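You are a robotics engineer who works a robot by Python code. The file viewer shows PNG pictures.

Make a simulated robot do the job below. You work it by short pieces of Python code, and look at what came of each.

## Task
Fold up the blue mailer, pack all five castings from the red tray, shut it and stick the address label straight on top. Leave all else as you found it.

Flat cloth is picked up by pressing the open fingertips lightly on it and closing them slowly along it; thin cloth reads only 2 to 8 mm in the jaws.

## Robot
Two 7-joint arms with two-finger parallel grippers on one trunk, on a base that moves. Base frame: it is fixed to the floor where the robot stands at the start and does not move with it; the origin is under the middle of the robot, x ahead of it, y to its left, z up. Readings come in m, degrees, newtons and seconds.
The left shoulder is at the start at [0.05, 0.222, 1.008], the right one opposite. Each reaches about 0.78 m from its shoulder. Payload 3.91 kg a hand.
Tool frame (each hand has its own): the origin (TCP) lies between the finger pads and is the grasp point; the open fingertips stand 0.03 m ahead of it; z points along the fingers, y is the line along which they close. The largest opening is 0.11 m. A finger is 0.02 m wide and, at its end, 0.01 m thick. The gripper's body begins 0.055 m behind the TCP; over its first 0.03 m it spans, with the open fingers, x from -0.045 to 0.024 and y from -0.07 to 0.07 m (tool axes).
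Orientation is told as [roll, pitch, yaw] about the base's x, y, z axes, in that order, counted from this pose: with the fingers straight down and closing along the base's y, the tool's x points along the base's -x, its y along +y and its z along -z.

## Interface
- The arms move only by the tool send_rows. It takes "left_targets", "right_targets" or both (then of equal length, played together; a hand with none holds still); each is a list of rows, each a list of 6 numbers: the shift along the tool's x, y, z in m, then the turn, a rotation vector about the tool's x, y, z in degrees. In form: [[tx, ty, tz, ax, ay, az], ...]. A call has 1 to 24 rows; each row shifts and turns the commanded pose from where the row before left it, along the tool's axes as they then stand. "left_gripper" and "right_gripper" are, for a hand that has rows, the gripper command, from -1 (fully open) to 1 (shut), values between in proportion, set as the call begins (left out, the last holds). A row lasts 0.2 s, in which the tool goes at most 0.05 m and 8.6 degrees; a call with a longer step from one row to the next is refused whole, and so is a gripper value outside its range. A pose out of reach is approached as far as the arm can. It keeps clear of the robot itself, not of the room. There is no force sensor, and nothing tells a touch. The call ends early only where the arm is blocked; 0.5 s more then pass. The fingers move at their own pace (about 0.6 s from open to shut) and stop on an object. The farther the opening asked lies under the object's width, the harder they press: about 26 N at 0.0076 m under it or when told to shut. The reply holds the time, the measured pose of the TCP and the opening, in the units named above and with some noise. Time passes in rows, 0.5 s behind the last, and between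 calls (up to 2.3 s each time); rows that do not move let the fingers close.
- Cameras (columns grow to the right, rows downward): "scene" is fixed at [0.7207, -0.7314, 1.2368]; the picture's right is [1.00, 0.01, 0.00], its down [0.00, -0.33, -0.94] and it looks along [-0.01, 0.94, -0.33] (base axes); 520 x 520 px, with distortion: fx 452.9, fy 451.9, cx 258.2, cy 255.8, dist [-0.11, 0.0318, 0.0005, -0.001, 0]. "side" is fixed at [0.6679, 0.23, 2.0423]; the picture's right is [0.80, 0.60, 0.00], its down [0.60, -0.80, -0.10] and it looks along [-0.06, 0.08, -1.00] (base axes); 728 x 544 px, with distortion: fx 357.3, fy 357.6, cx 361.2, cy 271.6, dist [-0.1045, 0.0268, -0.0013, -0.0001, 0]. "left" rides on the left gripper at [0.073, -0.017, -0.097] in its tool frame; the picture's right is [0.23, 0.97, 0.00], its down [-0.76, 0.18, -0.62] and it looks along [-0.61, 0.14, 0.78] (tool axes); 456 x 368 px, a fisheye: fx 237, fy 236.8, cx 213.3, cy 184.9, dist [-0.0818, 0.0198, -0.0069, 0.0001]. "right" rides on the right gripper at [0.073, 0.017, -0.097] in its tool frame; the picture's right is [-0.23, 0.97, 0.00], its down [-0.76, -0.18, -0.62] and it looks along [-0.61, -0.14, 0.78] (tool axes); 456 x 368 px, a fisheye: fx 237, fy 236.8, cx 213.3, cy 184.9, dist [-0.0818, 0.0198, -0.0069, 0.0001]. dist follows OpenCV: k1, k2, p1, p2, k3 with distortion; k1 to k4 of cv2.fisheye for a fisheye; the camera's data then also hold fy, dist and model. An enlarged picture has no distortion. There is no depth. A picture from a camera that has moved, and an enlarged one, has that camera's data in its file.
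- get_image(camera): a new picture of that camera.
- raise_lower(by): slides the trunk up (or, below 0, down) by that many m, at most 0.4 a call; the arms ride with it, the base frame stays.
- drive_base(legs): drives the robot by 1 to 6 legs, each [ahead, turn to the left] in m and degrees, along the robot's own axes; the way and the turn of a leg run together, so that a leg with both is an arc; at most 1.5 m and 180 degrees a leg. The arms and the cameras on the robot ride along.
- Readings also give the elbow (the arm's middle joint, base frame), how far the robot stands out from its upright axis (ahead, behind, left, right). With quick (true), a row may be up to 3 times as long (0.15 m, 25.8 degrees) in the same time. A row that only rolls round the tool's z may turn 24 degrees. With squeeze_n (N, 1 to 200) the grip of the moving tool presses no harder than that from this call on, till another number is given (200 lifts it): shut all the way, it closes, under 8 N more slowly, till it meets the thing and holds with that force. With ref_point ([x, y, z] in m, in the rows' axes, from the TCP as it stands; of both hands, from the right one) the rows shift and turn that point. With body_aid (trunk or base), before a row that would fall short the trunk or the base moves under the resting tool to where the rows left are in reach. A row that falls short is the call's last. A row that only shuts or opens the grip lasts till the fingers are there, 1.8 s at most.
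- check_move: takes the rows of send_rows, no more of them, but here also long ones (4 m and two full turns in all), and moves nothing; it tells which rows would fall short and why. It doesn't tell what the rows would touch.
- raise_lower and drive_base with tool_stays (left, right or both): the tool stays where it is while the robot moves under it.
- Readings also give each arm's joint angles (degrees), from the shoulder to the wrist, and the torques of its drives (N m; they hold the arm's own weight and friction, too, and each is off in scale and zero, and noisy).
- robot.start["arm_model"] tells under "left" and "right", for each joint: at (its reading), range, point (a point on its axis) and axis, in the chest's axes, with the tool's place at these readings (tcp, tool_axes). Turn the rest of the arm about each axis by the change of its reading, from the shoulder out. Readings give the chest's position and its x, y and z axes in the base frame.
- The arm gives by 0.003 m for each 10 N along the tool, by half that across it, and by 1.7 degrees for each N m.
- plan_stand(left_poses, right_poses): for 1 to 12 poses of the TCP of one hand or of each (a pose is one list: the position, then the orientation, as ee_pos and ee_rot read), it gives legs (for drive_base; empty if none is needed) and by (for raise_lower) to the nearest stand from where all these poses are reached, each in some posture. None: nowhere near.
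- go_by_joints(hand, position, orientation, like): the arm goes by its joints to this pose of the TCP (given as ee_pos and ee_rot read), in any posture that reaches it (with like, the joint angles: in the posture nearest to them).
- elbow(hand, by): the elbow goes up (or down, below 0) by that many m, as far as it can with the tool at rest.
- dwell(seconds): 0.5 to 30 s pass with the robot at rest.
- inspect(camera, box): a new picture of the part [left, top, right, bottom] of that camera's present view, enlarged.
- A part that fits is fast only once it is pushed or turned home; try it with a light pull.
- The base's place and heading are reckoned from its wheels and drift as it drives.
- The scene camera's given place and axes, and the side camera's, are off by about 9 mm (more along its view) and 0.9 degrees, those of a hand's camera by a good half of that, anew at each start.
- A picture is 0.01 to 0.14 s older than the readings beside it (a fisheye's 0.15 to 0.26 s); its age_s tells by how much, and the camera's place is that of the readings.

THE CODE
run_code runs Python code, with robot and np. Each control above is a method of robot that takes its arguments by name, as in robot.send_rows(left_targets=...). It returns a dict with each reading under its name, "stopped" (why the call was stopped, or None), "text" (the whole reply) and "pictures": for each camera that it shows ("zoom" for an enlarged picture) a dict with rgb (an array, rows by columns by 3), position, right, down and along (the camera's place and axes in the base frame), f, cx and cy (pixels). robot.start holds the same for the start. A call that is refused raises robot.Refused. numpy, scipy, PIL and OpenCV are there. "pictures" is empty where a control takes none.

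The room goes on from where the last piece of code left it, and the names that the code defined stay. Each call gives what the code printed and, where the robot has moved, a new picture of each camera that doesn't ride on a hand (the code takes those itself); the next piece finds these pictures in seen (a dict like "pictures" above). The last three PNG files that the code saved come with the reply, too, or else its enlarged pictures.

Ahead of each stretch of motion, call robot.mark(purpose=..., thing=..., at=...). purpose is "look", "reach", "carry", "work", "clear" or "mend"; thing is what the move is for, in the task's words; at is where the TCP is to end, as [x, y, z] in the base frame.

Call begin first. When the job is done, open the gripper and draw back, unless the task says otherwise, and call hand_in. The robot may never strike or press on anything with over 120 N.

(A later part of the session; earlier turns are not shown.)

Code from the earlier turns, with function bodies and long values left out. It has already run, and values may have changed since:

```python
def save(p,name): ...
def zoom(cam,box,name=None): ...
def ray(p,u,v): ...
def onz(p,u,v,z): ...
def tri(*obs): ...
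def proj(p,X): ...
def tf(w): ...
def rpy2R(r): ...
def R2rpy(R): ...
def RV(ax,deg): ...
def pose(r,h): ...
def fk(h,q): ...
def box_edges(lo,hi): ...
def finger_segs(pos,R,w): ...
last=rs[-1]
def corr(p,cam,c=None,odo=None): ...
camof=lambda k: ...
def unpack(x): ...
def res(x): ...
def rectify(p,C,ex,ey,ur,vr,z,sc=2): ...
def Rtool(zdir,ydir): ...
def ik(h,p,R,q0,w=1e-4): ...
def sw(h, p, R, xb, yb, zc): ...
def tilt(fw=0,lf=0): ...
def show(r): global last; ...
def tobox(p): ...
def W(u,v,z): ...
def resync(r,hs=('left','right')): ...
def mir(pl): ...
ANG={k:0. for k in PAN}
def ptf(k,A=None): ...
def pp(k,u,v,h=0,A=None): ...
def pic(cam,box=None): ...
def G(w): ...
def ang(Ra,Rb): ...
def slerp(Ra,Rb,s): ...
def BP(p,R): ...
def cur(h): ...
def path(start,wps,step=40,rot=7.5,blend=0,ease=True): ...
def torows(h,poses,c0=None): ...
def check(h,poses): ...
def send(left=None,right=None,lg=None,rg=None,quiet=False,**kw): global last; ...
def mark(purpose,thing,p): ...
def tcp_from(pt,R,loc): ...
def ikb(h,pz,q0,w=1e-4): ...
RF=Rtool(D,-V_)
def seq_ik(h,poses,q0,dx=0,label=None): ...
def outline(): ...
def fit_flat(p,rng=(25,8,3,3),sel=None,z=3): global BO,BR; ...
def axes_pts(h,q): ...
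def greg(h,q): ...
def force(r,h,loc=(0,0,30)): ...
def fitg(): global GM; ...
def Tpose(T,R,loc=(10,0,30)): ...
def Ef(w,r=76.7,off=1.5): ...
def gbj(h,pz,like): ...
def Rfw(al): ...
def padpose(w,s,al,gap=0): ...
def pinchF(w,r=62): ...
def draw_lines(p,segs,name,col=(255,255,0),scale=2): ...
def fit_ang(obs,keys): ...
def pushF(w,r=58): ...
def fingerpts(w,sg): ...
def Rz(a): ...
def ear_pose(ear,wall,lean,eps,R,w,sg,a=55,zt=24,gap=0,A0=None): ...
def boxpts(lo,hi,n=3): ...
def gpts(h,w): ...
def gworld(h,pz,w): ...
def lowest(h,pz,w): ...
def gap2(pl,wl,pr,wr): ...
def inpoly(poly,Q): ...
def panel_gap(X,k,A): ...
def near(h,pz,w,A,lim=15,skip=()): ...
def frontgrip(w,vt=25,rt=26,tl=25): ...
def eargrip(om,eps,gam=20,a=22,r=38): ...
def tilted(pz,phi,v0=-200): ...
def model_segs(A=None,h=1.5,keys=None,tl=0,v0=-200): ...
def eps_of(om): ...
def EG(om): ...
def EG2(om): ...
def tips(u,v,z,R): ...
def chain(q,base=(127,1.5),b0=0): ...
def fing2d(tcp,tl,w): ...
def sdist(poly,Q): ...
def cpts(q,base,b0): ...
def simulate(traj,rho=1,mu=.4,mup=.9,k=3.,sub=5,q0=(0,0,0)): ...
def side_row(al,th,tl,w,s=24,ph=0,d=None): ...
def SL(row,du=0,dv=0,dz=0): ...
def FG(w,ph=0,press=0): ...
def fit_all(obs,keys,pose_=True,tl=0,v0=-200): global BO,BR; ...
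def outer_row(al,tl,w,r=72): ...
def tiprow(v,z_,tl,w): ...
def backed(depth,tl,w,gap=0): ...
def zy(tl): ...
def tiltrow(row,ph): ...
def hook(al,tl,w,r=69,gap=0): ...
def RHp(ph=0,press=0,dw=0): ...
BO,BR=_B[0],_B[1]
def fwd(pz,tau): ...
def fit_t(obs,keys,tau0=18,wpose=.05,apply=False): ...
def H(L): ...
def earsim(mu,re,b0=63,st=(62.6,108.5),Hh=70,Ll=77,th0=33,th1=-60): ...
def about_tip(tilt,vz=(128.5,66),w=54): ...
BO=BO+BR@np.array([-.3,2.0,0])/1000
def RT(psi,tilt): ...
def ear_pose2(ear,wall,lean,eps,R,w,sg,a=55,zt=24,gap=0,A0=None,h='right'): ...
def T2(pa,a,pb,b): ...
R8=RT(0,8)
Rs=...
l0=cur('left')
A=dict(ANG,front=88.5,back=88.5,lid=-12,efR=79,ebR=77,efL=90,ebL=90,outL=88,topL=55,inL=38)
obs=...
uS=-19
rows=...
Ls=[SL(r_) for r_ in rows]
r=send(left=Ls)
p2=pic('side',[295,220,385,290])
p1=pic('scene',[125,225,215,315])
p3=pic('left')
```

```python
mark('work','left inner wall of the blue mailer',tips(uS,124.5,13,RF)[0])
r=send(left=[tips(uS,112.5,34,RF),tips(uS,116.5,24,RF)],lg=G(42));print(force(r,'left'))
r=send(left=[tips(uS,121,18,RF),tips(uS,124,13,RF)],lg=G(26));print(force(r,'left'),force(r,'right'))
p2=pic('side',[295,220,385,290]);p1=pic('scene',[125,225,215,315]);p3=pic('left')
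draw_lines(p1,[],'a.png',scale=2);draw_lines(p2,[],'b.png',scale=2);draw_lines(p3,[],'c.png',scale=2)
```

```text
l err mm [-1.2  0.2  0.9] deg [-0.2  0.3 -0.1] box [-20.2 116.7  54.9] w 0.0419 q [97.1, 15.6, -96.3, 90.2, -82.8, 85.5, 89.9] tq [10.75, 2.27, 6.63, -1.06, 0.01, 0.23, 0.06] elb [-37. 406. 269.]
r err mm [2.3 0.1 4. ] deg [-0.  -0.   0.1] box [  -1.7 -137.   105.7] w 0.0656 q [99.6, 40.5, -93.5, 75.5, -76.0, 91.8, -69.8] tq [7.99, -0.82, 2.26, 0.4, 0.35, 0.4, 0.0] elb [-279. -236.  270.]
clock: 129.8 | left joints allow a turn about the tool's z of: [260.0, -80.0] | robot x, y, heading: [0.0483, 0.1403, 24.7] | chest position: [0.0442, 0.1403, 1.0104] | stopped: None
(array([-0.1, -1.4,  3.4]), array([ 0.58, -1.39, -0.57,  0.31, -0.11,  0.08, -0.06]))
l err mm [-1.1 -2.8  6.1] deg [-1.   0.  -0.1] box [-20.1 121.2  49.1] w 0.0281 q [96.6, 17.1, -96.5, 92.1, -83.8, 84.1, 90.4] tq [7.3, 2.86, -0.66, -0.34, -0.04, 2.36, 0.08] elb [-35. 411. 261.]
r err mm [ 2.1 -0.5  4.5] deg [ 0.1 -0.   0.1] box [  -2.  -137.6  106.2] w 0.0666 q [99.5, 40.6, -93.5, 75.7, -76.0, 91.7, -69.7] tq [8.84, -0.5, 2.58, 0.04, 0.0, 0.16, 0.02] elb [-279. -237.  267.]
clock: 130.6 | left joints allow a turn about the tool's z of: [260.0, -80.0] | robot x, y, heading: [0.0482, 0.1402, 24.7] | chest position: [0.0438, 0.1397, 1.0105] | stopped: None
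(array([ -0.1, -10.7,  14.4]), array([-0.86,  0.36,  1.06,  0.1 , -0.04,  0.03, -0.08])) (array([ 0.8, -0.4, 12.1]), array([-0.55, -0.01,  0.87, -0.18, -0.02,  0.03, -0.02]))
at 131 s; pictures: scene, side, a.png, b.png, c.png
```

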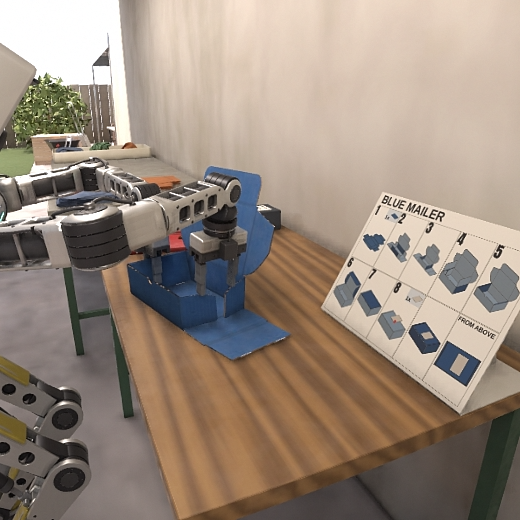

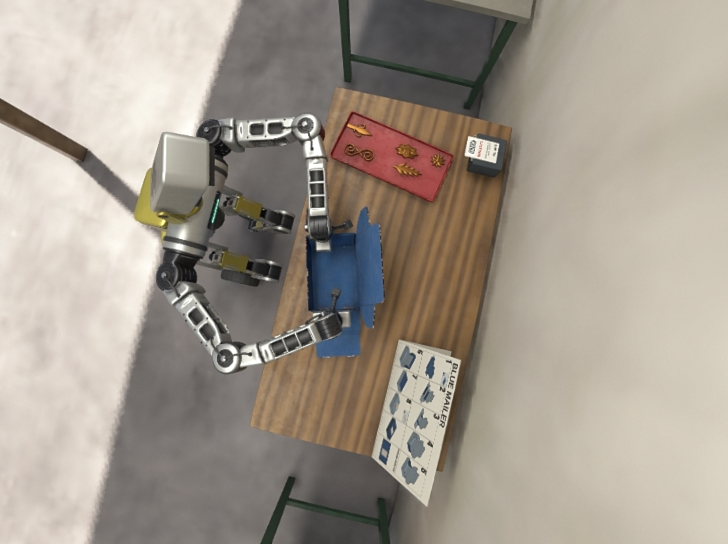

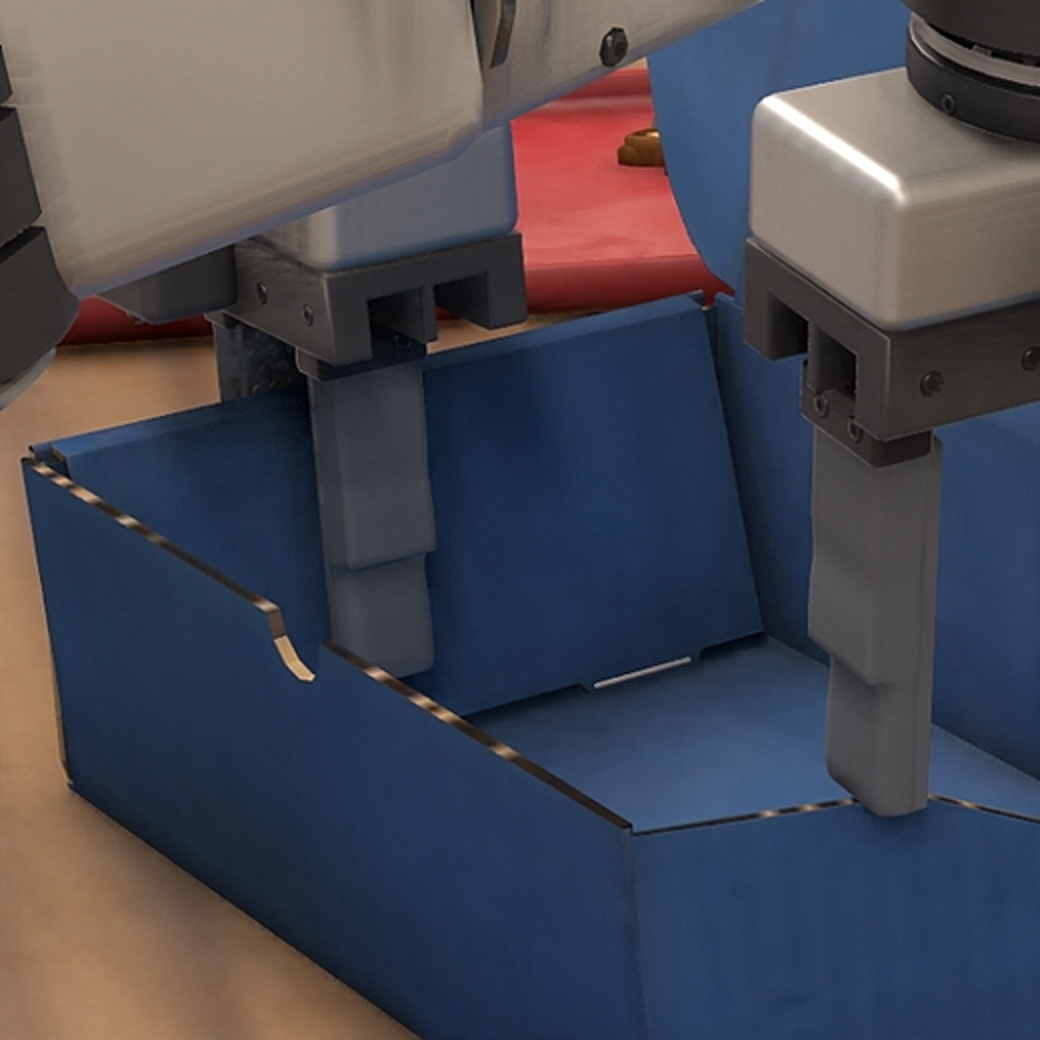

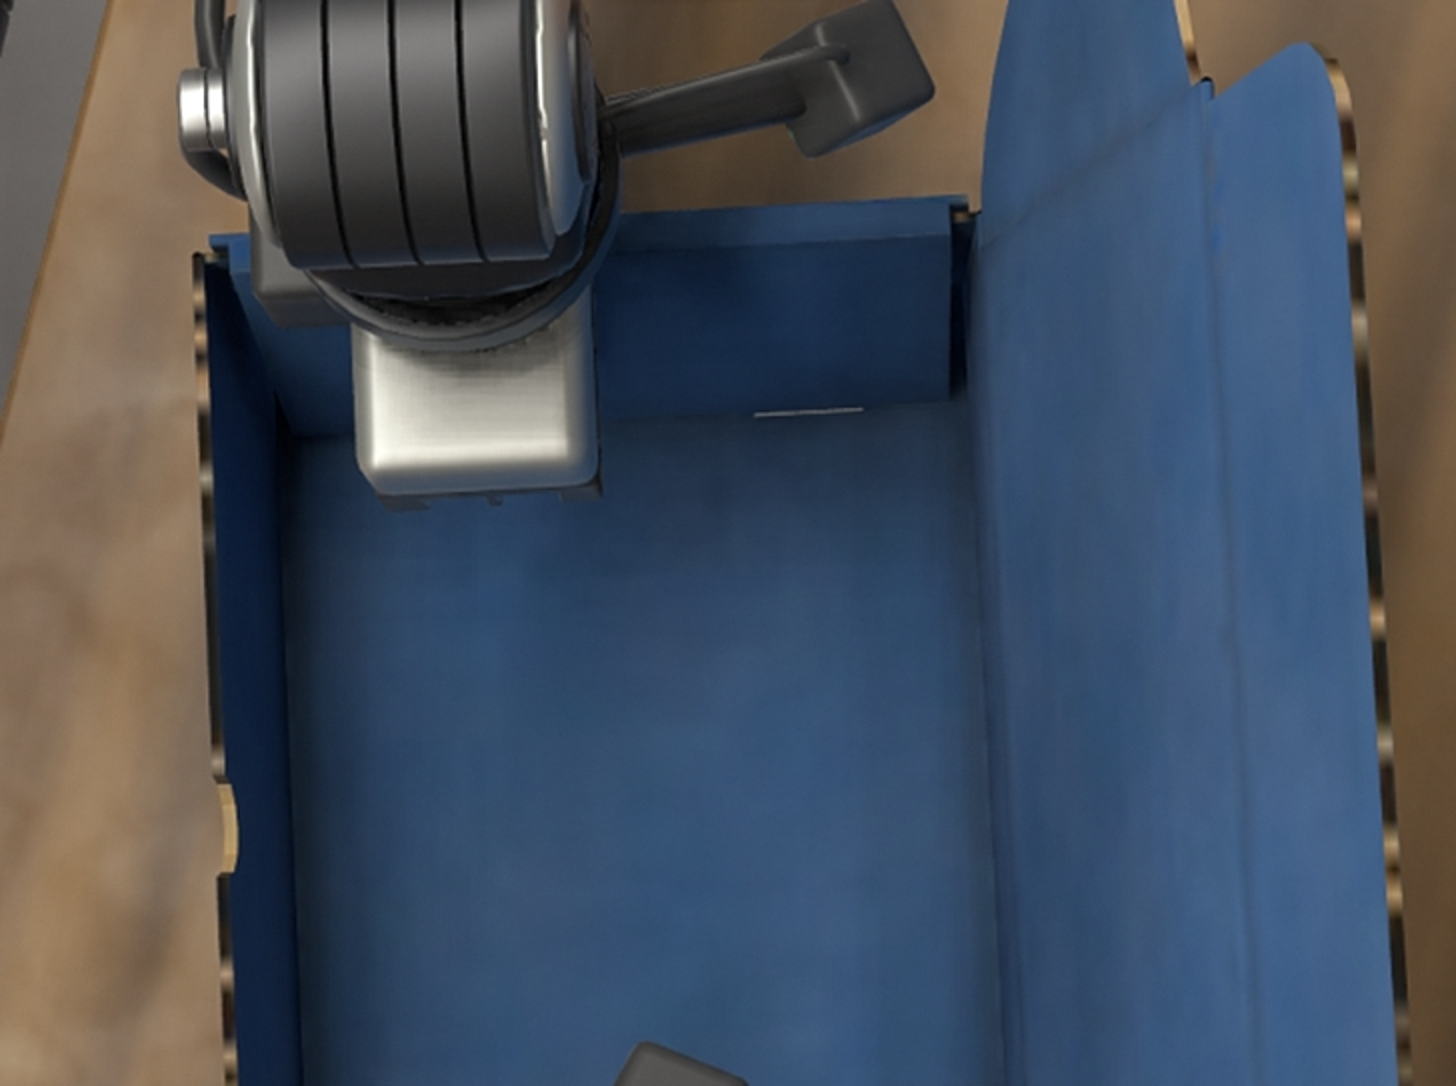

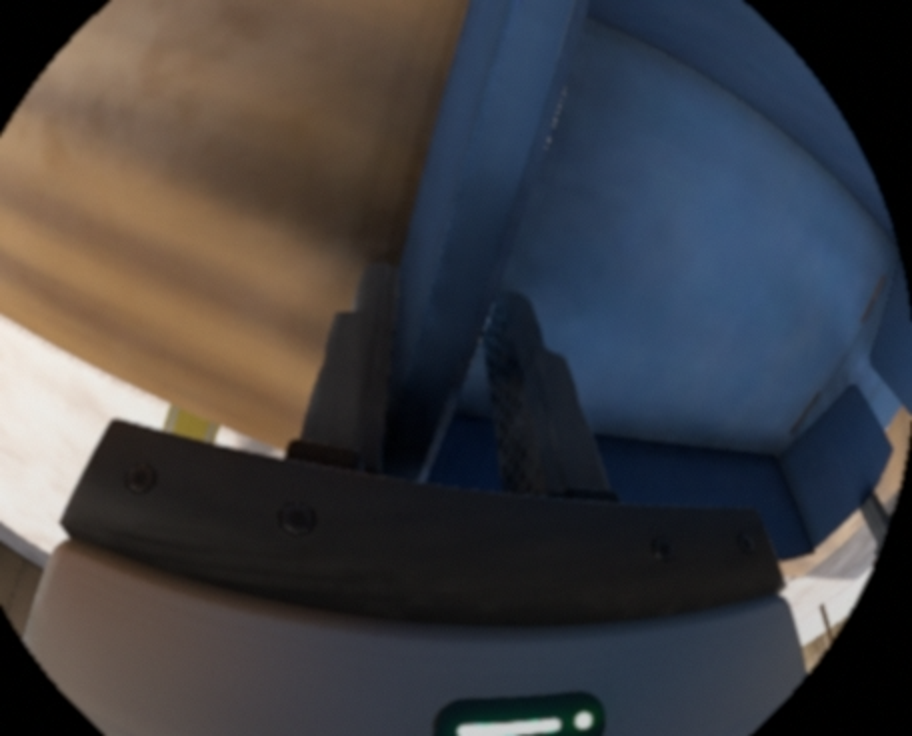

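```python
BO=BO+BR@np.array([-.7,3.2,0])/1000;BR=BR@Rz(-.3)
uS=-19.5
r=send(left=[tips(uS,121,19,RF),tips(uS,124,21.5,RF)]);print(force(r,'left'))
r=send(left=[tips(uS,124,22,RF)],lg=1);print(force(r,'left'),force(r,'right'))
p2=pic('side',[295,220,385,290]);p1=pic('scene',[125,225,215,315]);p3=pic('left')
draw_lines(p1,[],'a.png',scale=2);draw_lines(p2,[],'b.png',scale=2);draw_lines(p3,[],'c.png',scale=2)
```

```text
l err mm [-0.8 -1.  -0.7] deg [-0.4  0.1  0.2] box [-20.3 123.   50.8] w 0.0272 q [96.9, 17.7, -96.6, 92.7, -83.5, 84.8, 90.3] tq [11.82, 1.81, 6.73, -1.42, 0.14, 1.1, 0.06] elb [-39. 410. 260.]
r err mm [ 1.6 -0.4  3.4] deg [ 0.1 -0.1  0. ] box [  -1.  -140.8  105.1] w 0.0665 q [99.5, 40.8, -93.5, 76.0, -76.0, 91.5, -69.6] tq [9.38, -1.52, 3.15, -0.85, -0.08, -0.04, -0.05] elb [-280. -242.  267.]
clock: 131.3 | left joints allow a turn about the tool's z of: [260.0, -80.0] | robot x, y, heading: [0.0482, 0.1403, 24.7] | chest position: [0.0442, 0.1403, 1.0101] | stopped: None
(array([ 0.7, -5. , -0.2]), array([ 0.41, -0.11, -0.41,  0.86, -0.06, -0.01, -0.06]))
l err mm [0.5 0.3 2. ] deg [-0.8  0.  -0. ] box [-19.  124.3  54. ] w 0.0223 q [96.9, 18.3, -96.4, 93.1, -83.5, 84.7, 89.9] tq [10.9, 0.5, 7.69, -1.98, -0.18, -0.43, 0.05] elb [-38. 415. 261.]
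r err mm [ 1.6 -1.1  3. ] deg [-0.  0. -0.] box [  -1.1 -141.4  104.7] w 0.066 q [99.4, 40.8, -93.6, 75.9, -76.1, 91.5, -69.6] tq [10.14, -1.87, 3.77, -0.18, 0.28, -0.1, -0.03] elb [-279. -242.  268.]
clock: 132.2 | left joints allow a turn about the tool's z of: [260.0, -80.0] | robot x, y, heading: [0.0482, 0.1403, 24.7] | chest position: [0.044, 0.1403, 1.0104] | stopped: None
(array([-0.9,  2. ,  3.2]), array([ 0.72, -0.45, -0.75,  1.02, -0.08, -0.01, -0.05])) (array([-0.1, -1.8,  9.4]), array([-0.55,  0.64,  0.83,  0.23,  0.01, -0.02,  0.03]))
at 132 s; pictures: scene, side, a.png, b.png, c.png
```

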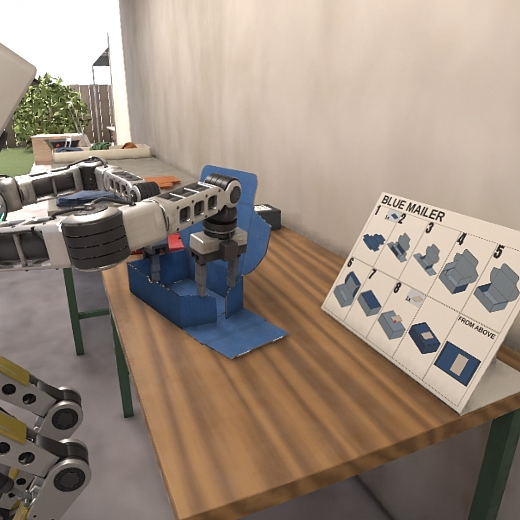

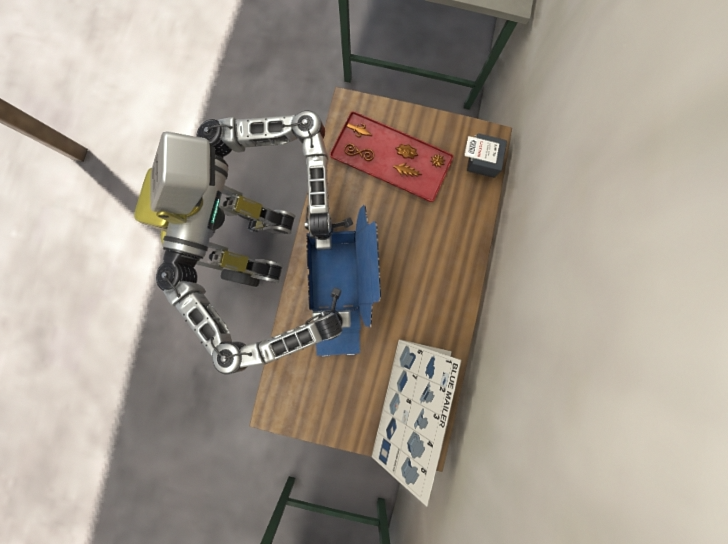

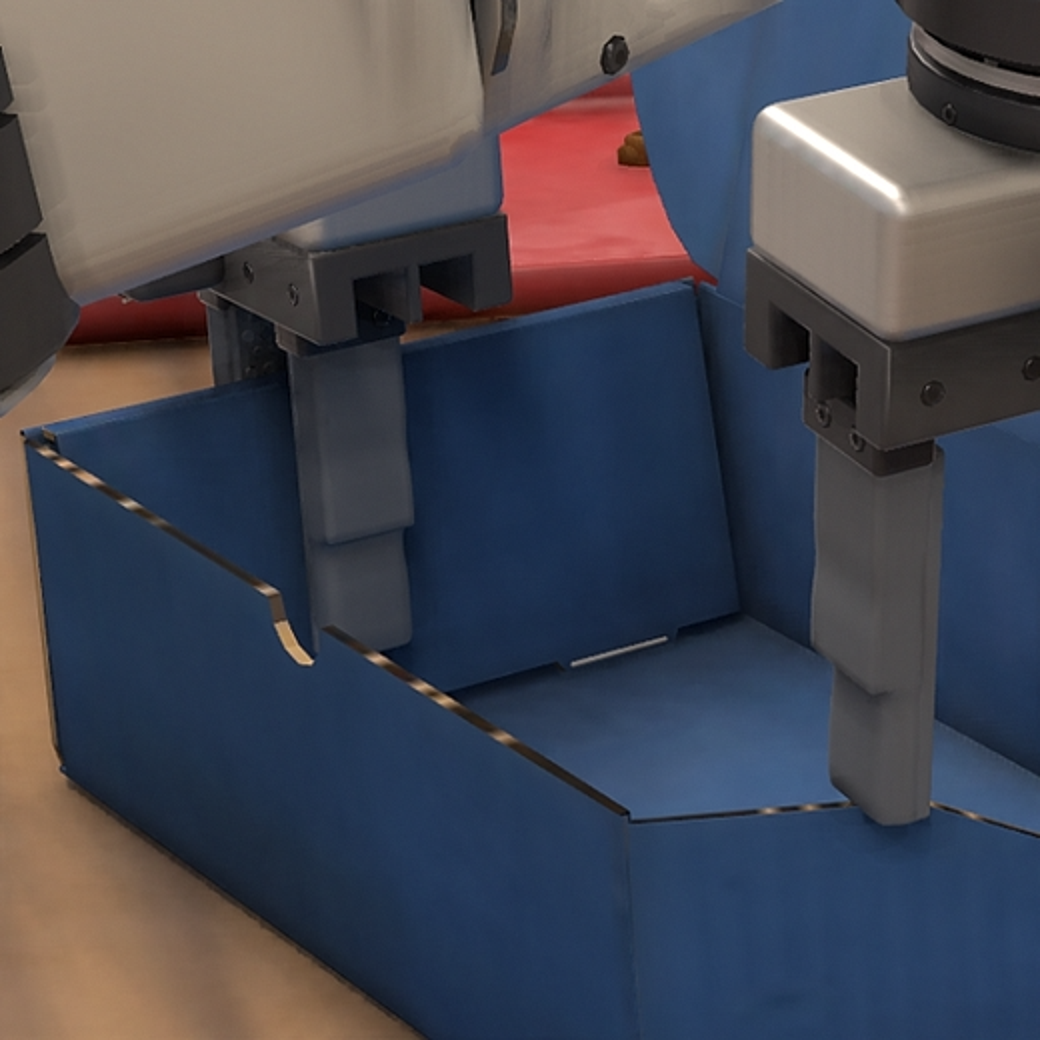

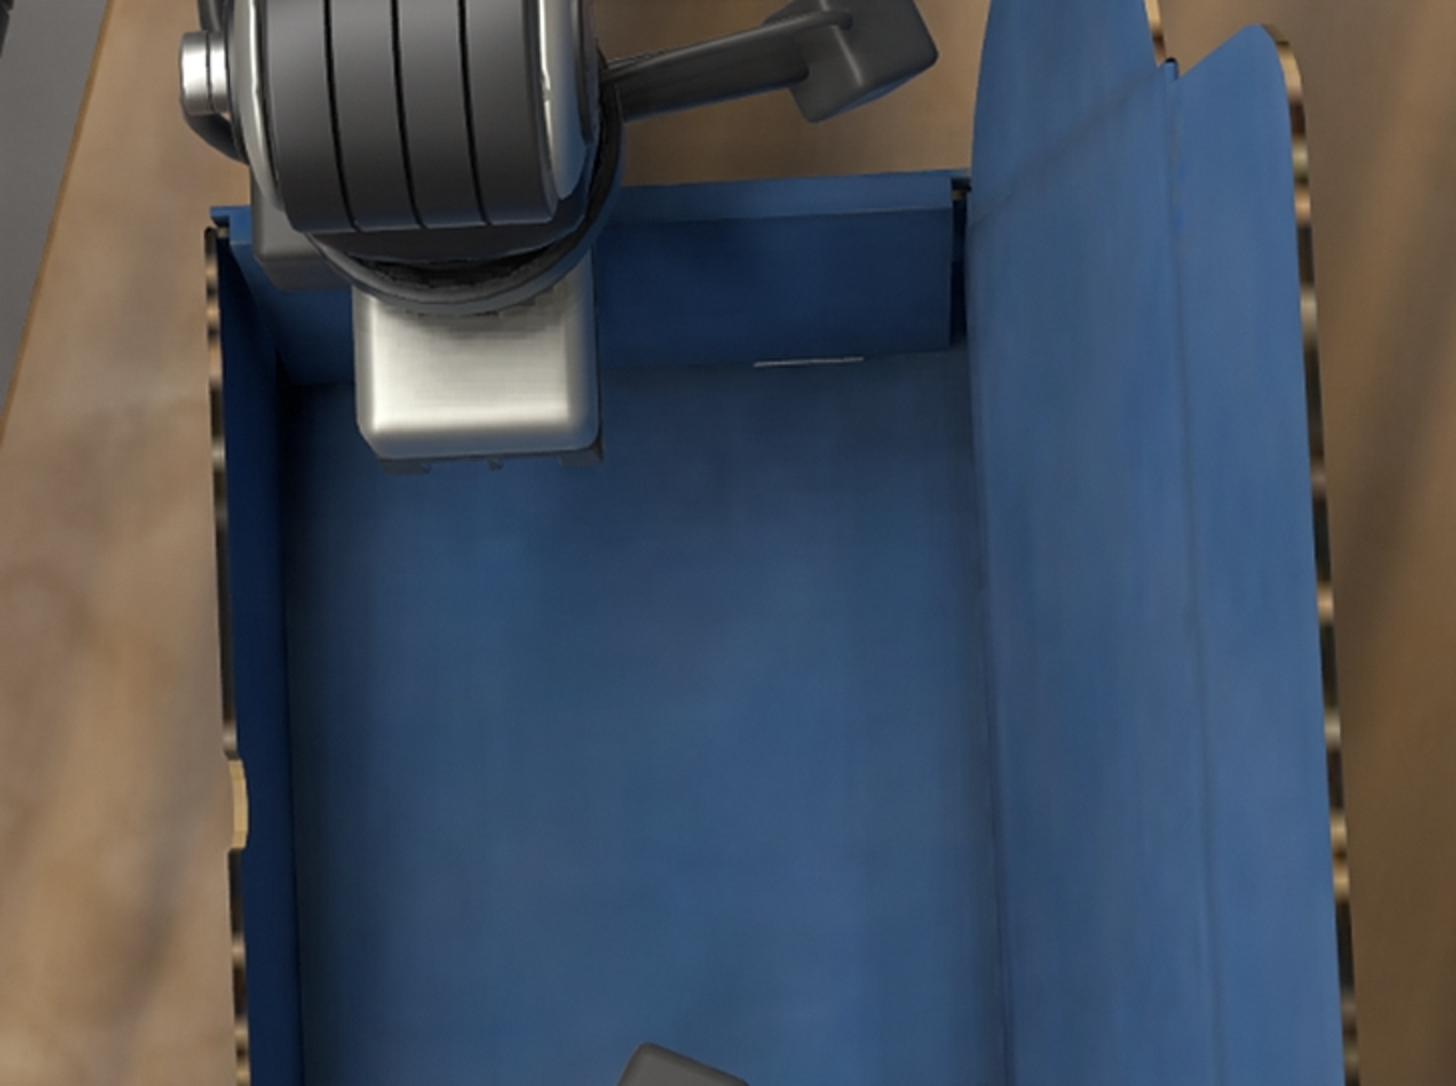

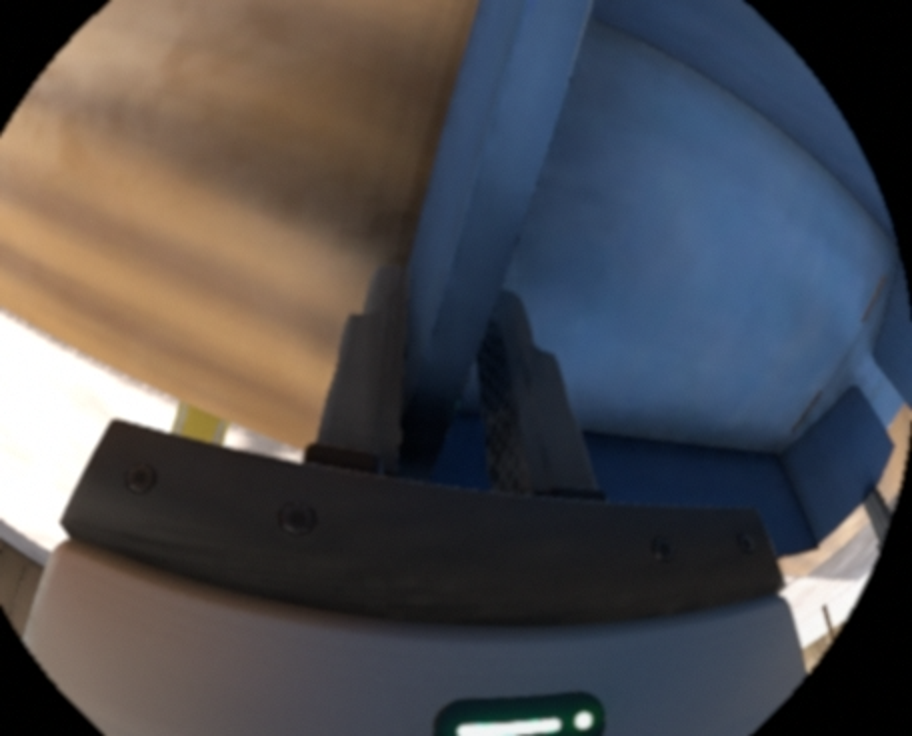

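```python
p1=pic('scene',[124,255,144,275]);p2=pic('scene',[168,268,196,290]);p3=pic('side',[350,228,374,252])
draw_lines(p1,[],'a.png',scale=2);draw_lines(p2,[],'b.png',scale=2);draw_lines(p3,[],'c.png',scale=1)
print(last['text'])
```

```text
clock: 132.2
left_ee_pos: [0.4309, 0.3423, 0.8345]
left_ee_rot: [0.8, 0.0, -139.7]
left_width: 0.0223
left_joint angles: [96.9, 18.3, -96.4, 93.1, -83.5, 84.7, 89.9]
left_joint torques: [10.9, 0.5, 7.69, -1.98, -0.18, -0.43, 0.05]
left_elbow: [0.2288, 0.5515, 1.0413]
right_ee_pos: [0.6165, 0.1513, 0.8852]
right_ee_rot: [0.0, 8.0, -50.3]
right_width: 0.066
right_joint angles: [99.4, 40.8, -93.6, 75.9, -76.1, 91.5, -69.6]
right_joint torques: [10.14, -1.87, 3.77, -0.18, 0.28, -0.1, -0.03]
right_elbow: [0.4696, -0.1059, 1.0488]
left joints allow a turn about the tool's z of: [260.0, -80.0]
trunk travel left (down, up): [-0.25, 0.232]
robot x, y, heading: [0.0482, 0.1403, 24.7]
stands out: [0.588, 0.293, 0.355, 0.465]
chest position: [0.044, 0.1403, 1.0104]
chest axes: [[0.9095, 0.4158, 0.0009], [-0.4158, 0.9095, -0.0005], [-0.001, 0.0001, 1.0]]
at 132 s; pictures: a.png, b.png, c.png
```

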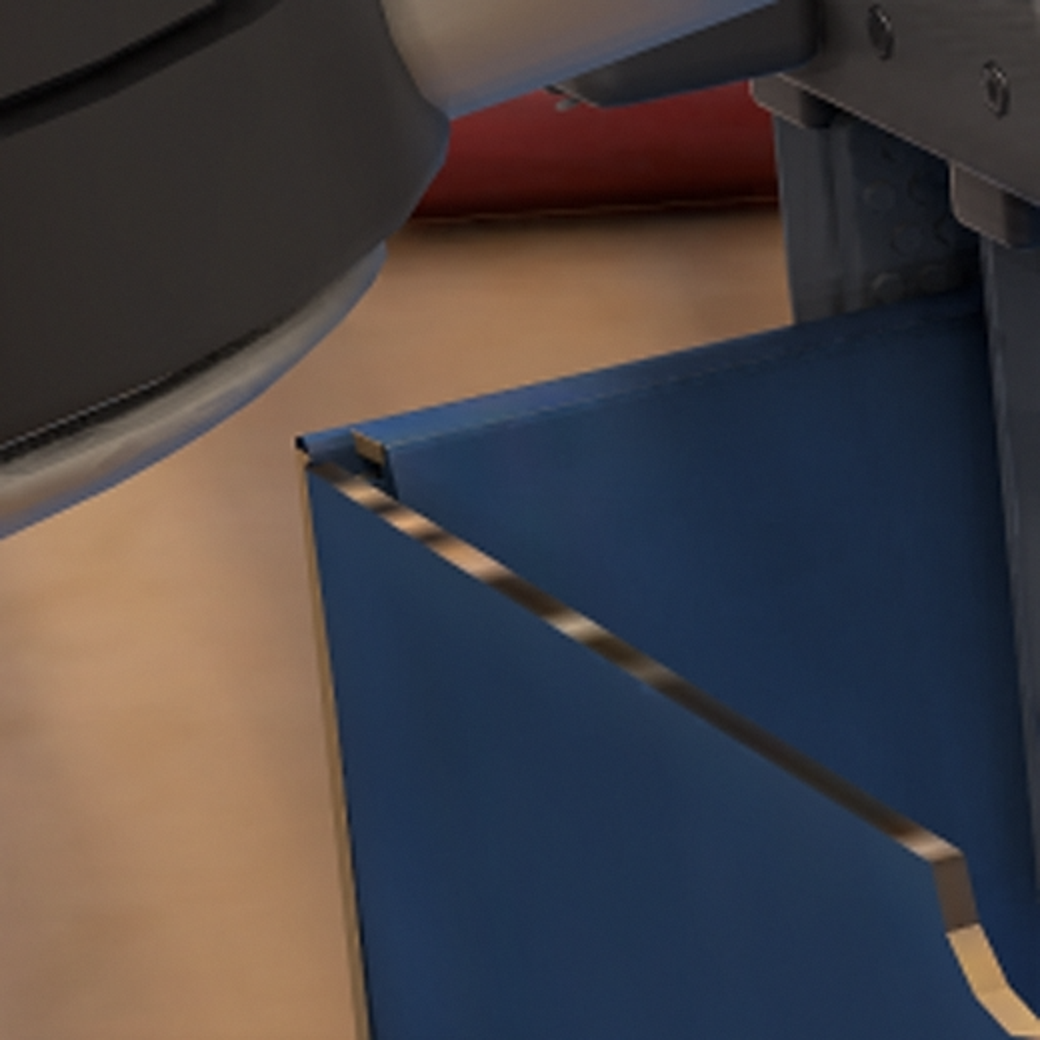

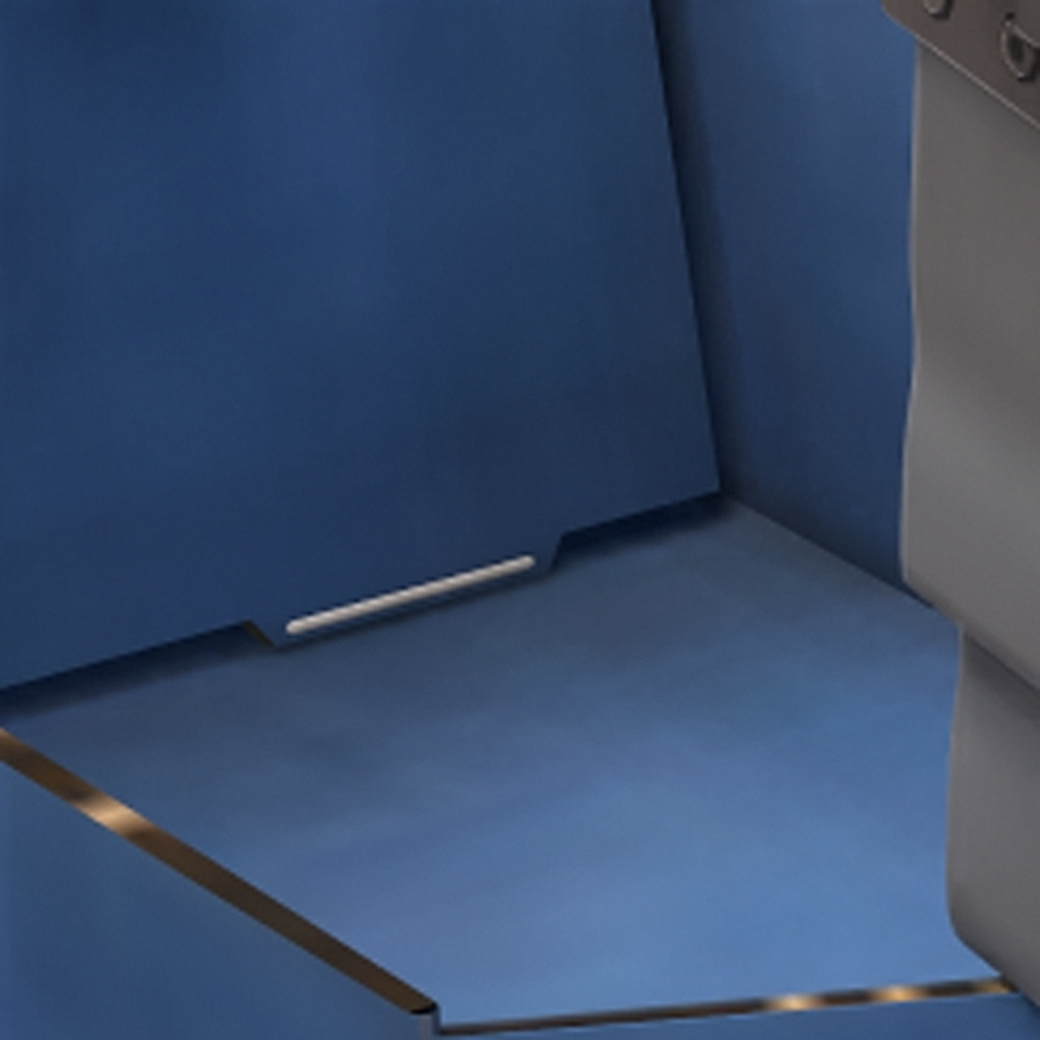

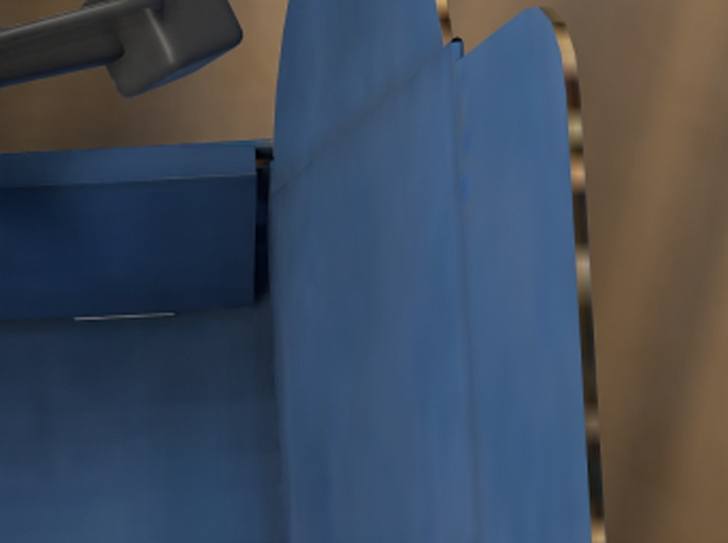

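```python
r=robot.dwell(seconds=1.5);show(r);print(r['text'][-300:]);print(force(r,'left'),force(r,'right'))
p2=pic('side',[295,220,385,290]);p1=pic('scene',[125,225,260,360])
draw_lines(p1,[],'a.png',scale=2);draw_lines(p2,[],'b.png',scale=2)
```

```text
l err mm [0.3 0.2 1.9] deg [-0.8  0.1 -0. ] box [-19.2 124.2  53.9] w 0.022 q [96.9, 18.2, -96.4, 93.1, -83.5, 84.8, 90.0] tq [11.15, -0.43, 7.89, -1.64, -0.04, -0.61, 0.05] elb [-43. 411. 263.]
r err mm [ 2.9 -1.3  2.3] deg [-0.  0. -0.] box [   0.3 -141.7  104. ] w 0.066 q [99.4, 40.8, -93.6, 75.9, -76.1, 91.5, -69.6] tq [10.13, -1.63, 3.66, -0.14, 0.28, -0.07, -0.02] elb [-279. -242.  268.]
clock: 133.7 | robot x, y, heading: [0.0482, 0.1403, 24.7] | chest position: [0.044, 0.1404, 1.0104] | stopped: None
]
right_elbow: [0.4696, -0.1059, 1.0488]
trunk travel left (down, up): [-0.25, 0.232]
robot x, y, heading: [0.0482, 0.1403, 24.7]
stands out: [0.588, 0.293, 0.355, 0.465]
chest position: [0.044, 0.1404, 1.0104]
chest axes: [[0.9095, 0.4157, 0.0009], [-0.4157, 0.9095, -0.0006], [-0.001, 0.0001, 1.0]]
(array([-0.1,  2.9,  2.7]), array([ 0.53, -0.  , -0.57,  0.9 , -0.04, -0.03, -0.05])) (array([ 0.1, -1.7,  9.5]), array([-0.57,  0.47,  0.89,  0.18, -0.  , -0.01,  0.02]))
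at 134 s; pictures: scene, side, a.png, b.png
```

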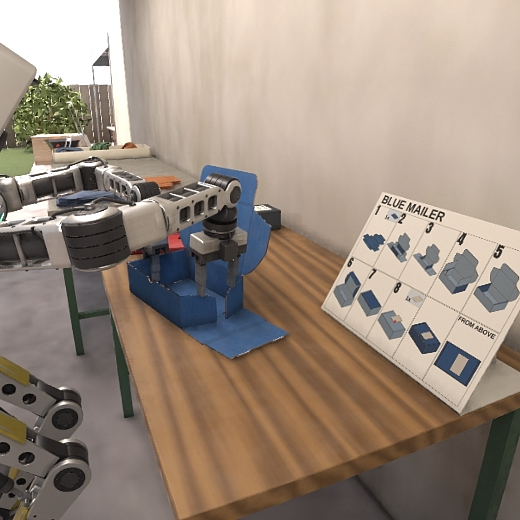

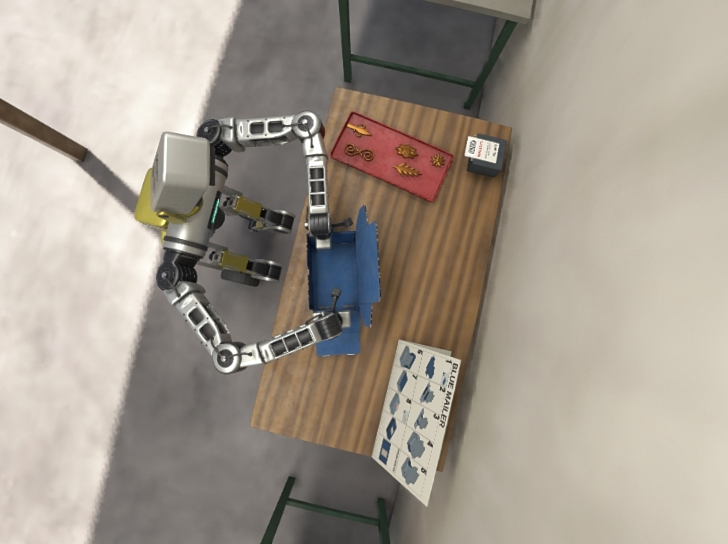

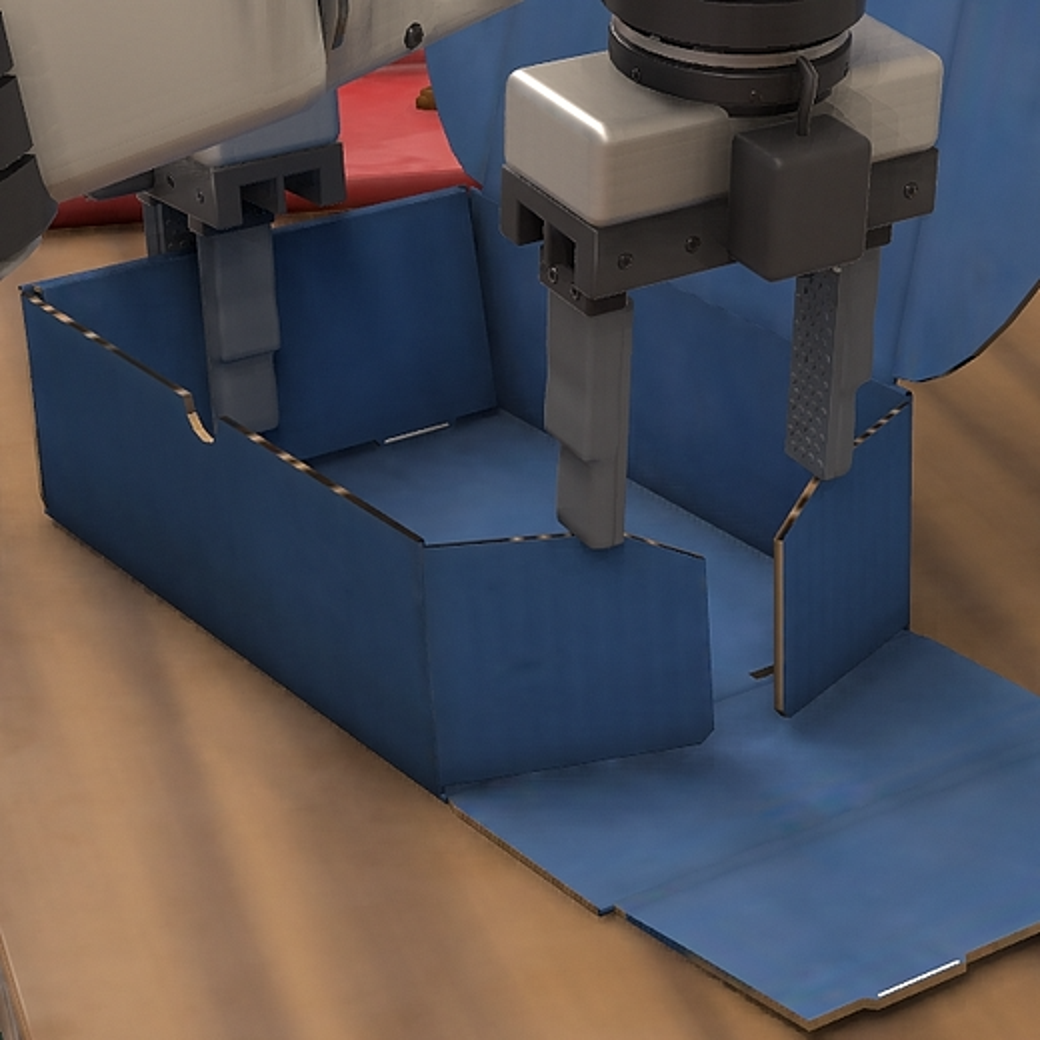

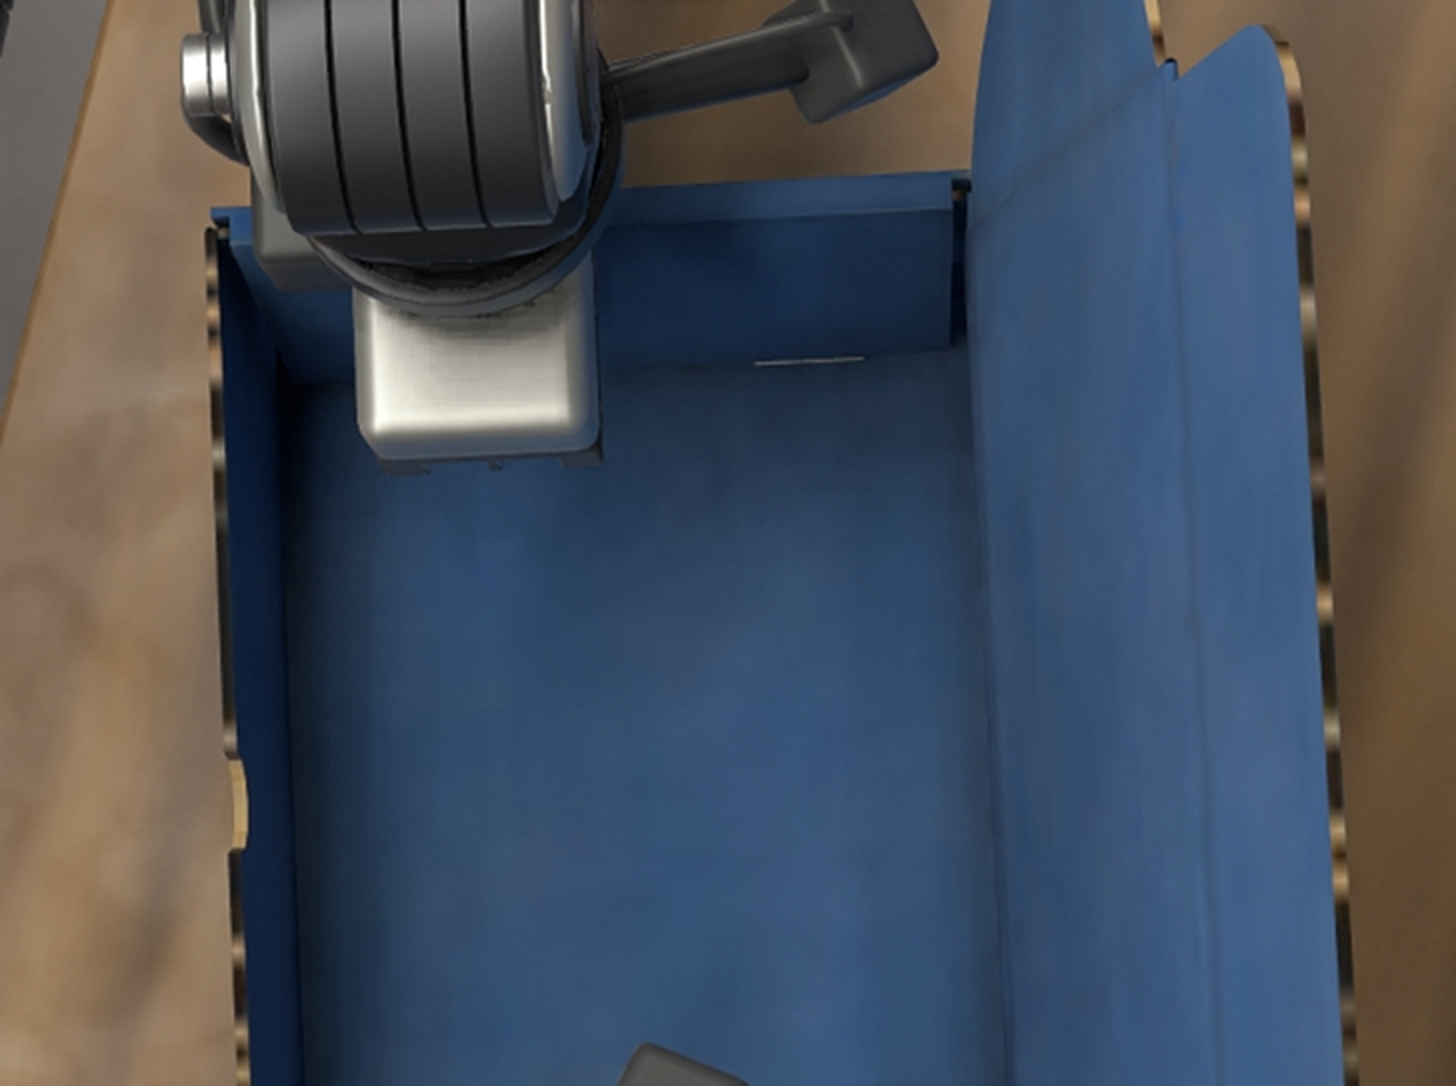

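```python
rows=[about_tip(t,(135.2,23),22) for t in (3,6,9)]
Ls=[SL(r_) for r_ in rows]
mark('work','left inner wall of the blue mailer',Ls[-1][0])
r=send(left=Ls);print(force(r,'left'),force(r,'right'))
p1=pic('scene',[124,255,144,275]);p2=pic('scene',[168,268,196,290]);p3=pic('side',[295,220,385,290])
draw_lines(p1,[],'a.png',scale=2);draw_lines(p2,[],'b.png',scale=2);draw_lines(p3,[],'c.png',scale=2)
```

```text
l err mm [-0.5  0.8 -1.3] deg [2.3 0.2 0.1] box [-20.  129.9  53.1] w 0.0152 q [95.7, 23.2, -94.9, 98.0, -85.1, 79.9, 90.3] tq [14.02, 1.24, 12.41, -1.89, -0.12, -2.19, -0.05] elb [-39. 441. 258.]
r err mm [ 3.2 -1.4  2.4] deg [-0.  0. -0.] box [   0.5 -141.7  104.1] w 0.0661 q [99.5, 40.8, -93.5, 76.0, -76.1, 91.5, -69.6] tq [9.75, -1.49, 3.48, -0.03, 0.18, -0.13, -0.03] elb [-279. -242.  268.]
clock: 134.9 | left joints allow a turn about the tool's z of: [260.0, -80.0] | robot x, y, heading: [0.0482, 0.1403, 24.7] | chest position: [0.0444, 0.1403, 1.0103] | stopped: None
(array([-1.3,  7.9, -5.9]), array([ 1.27, -2.8 , -1.01,  0.7 , -0.22,  0.19,  0.04])) (array([-0.3, -1.5, 10.3]), array([-0.54,  0.37,  0.82, -0.  ,  0.  , -0.  ,  0.03]))
at 135 s; pictures: scene, side, a.png, b.png, c.png
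```

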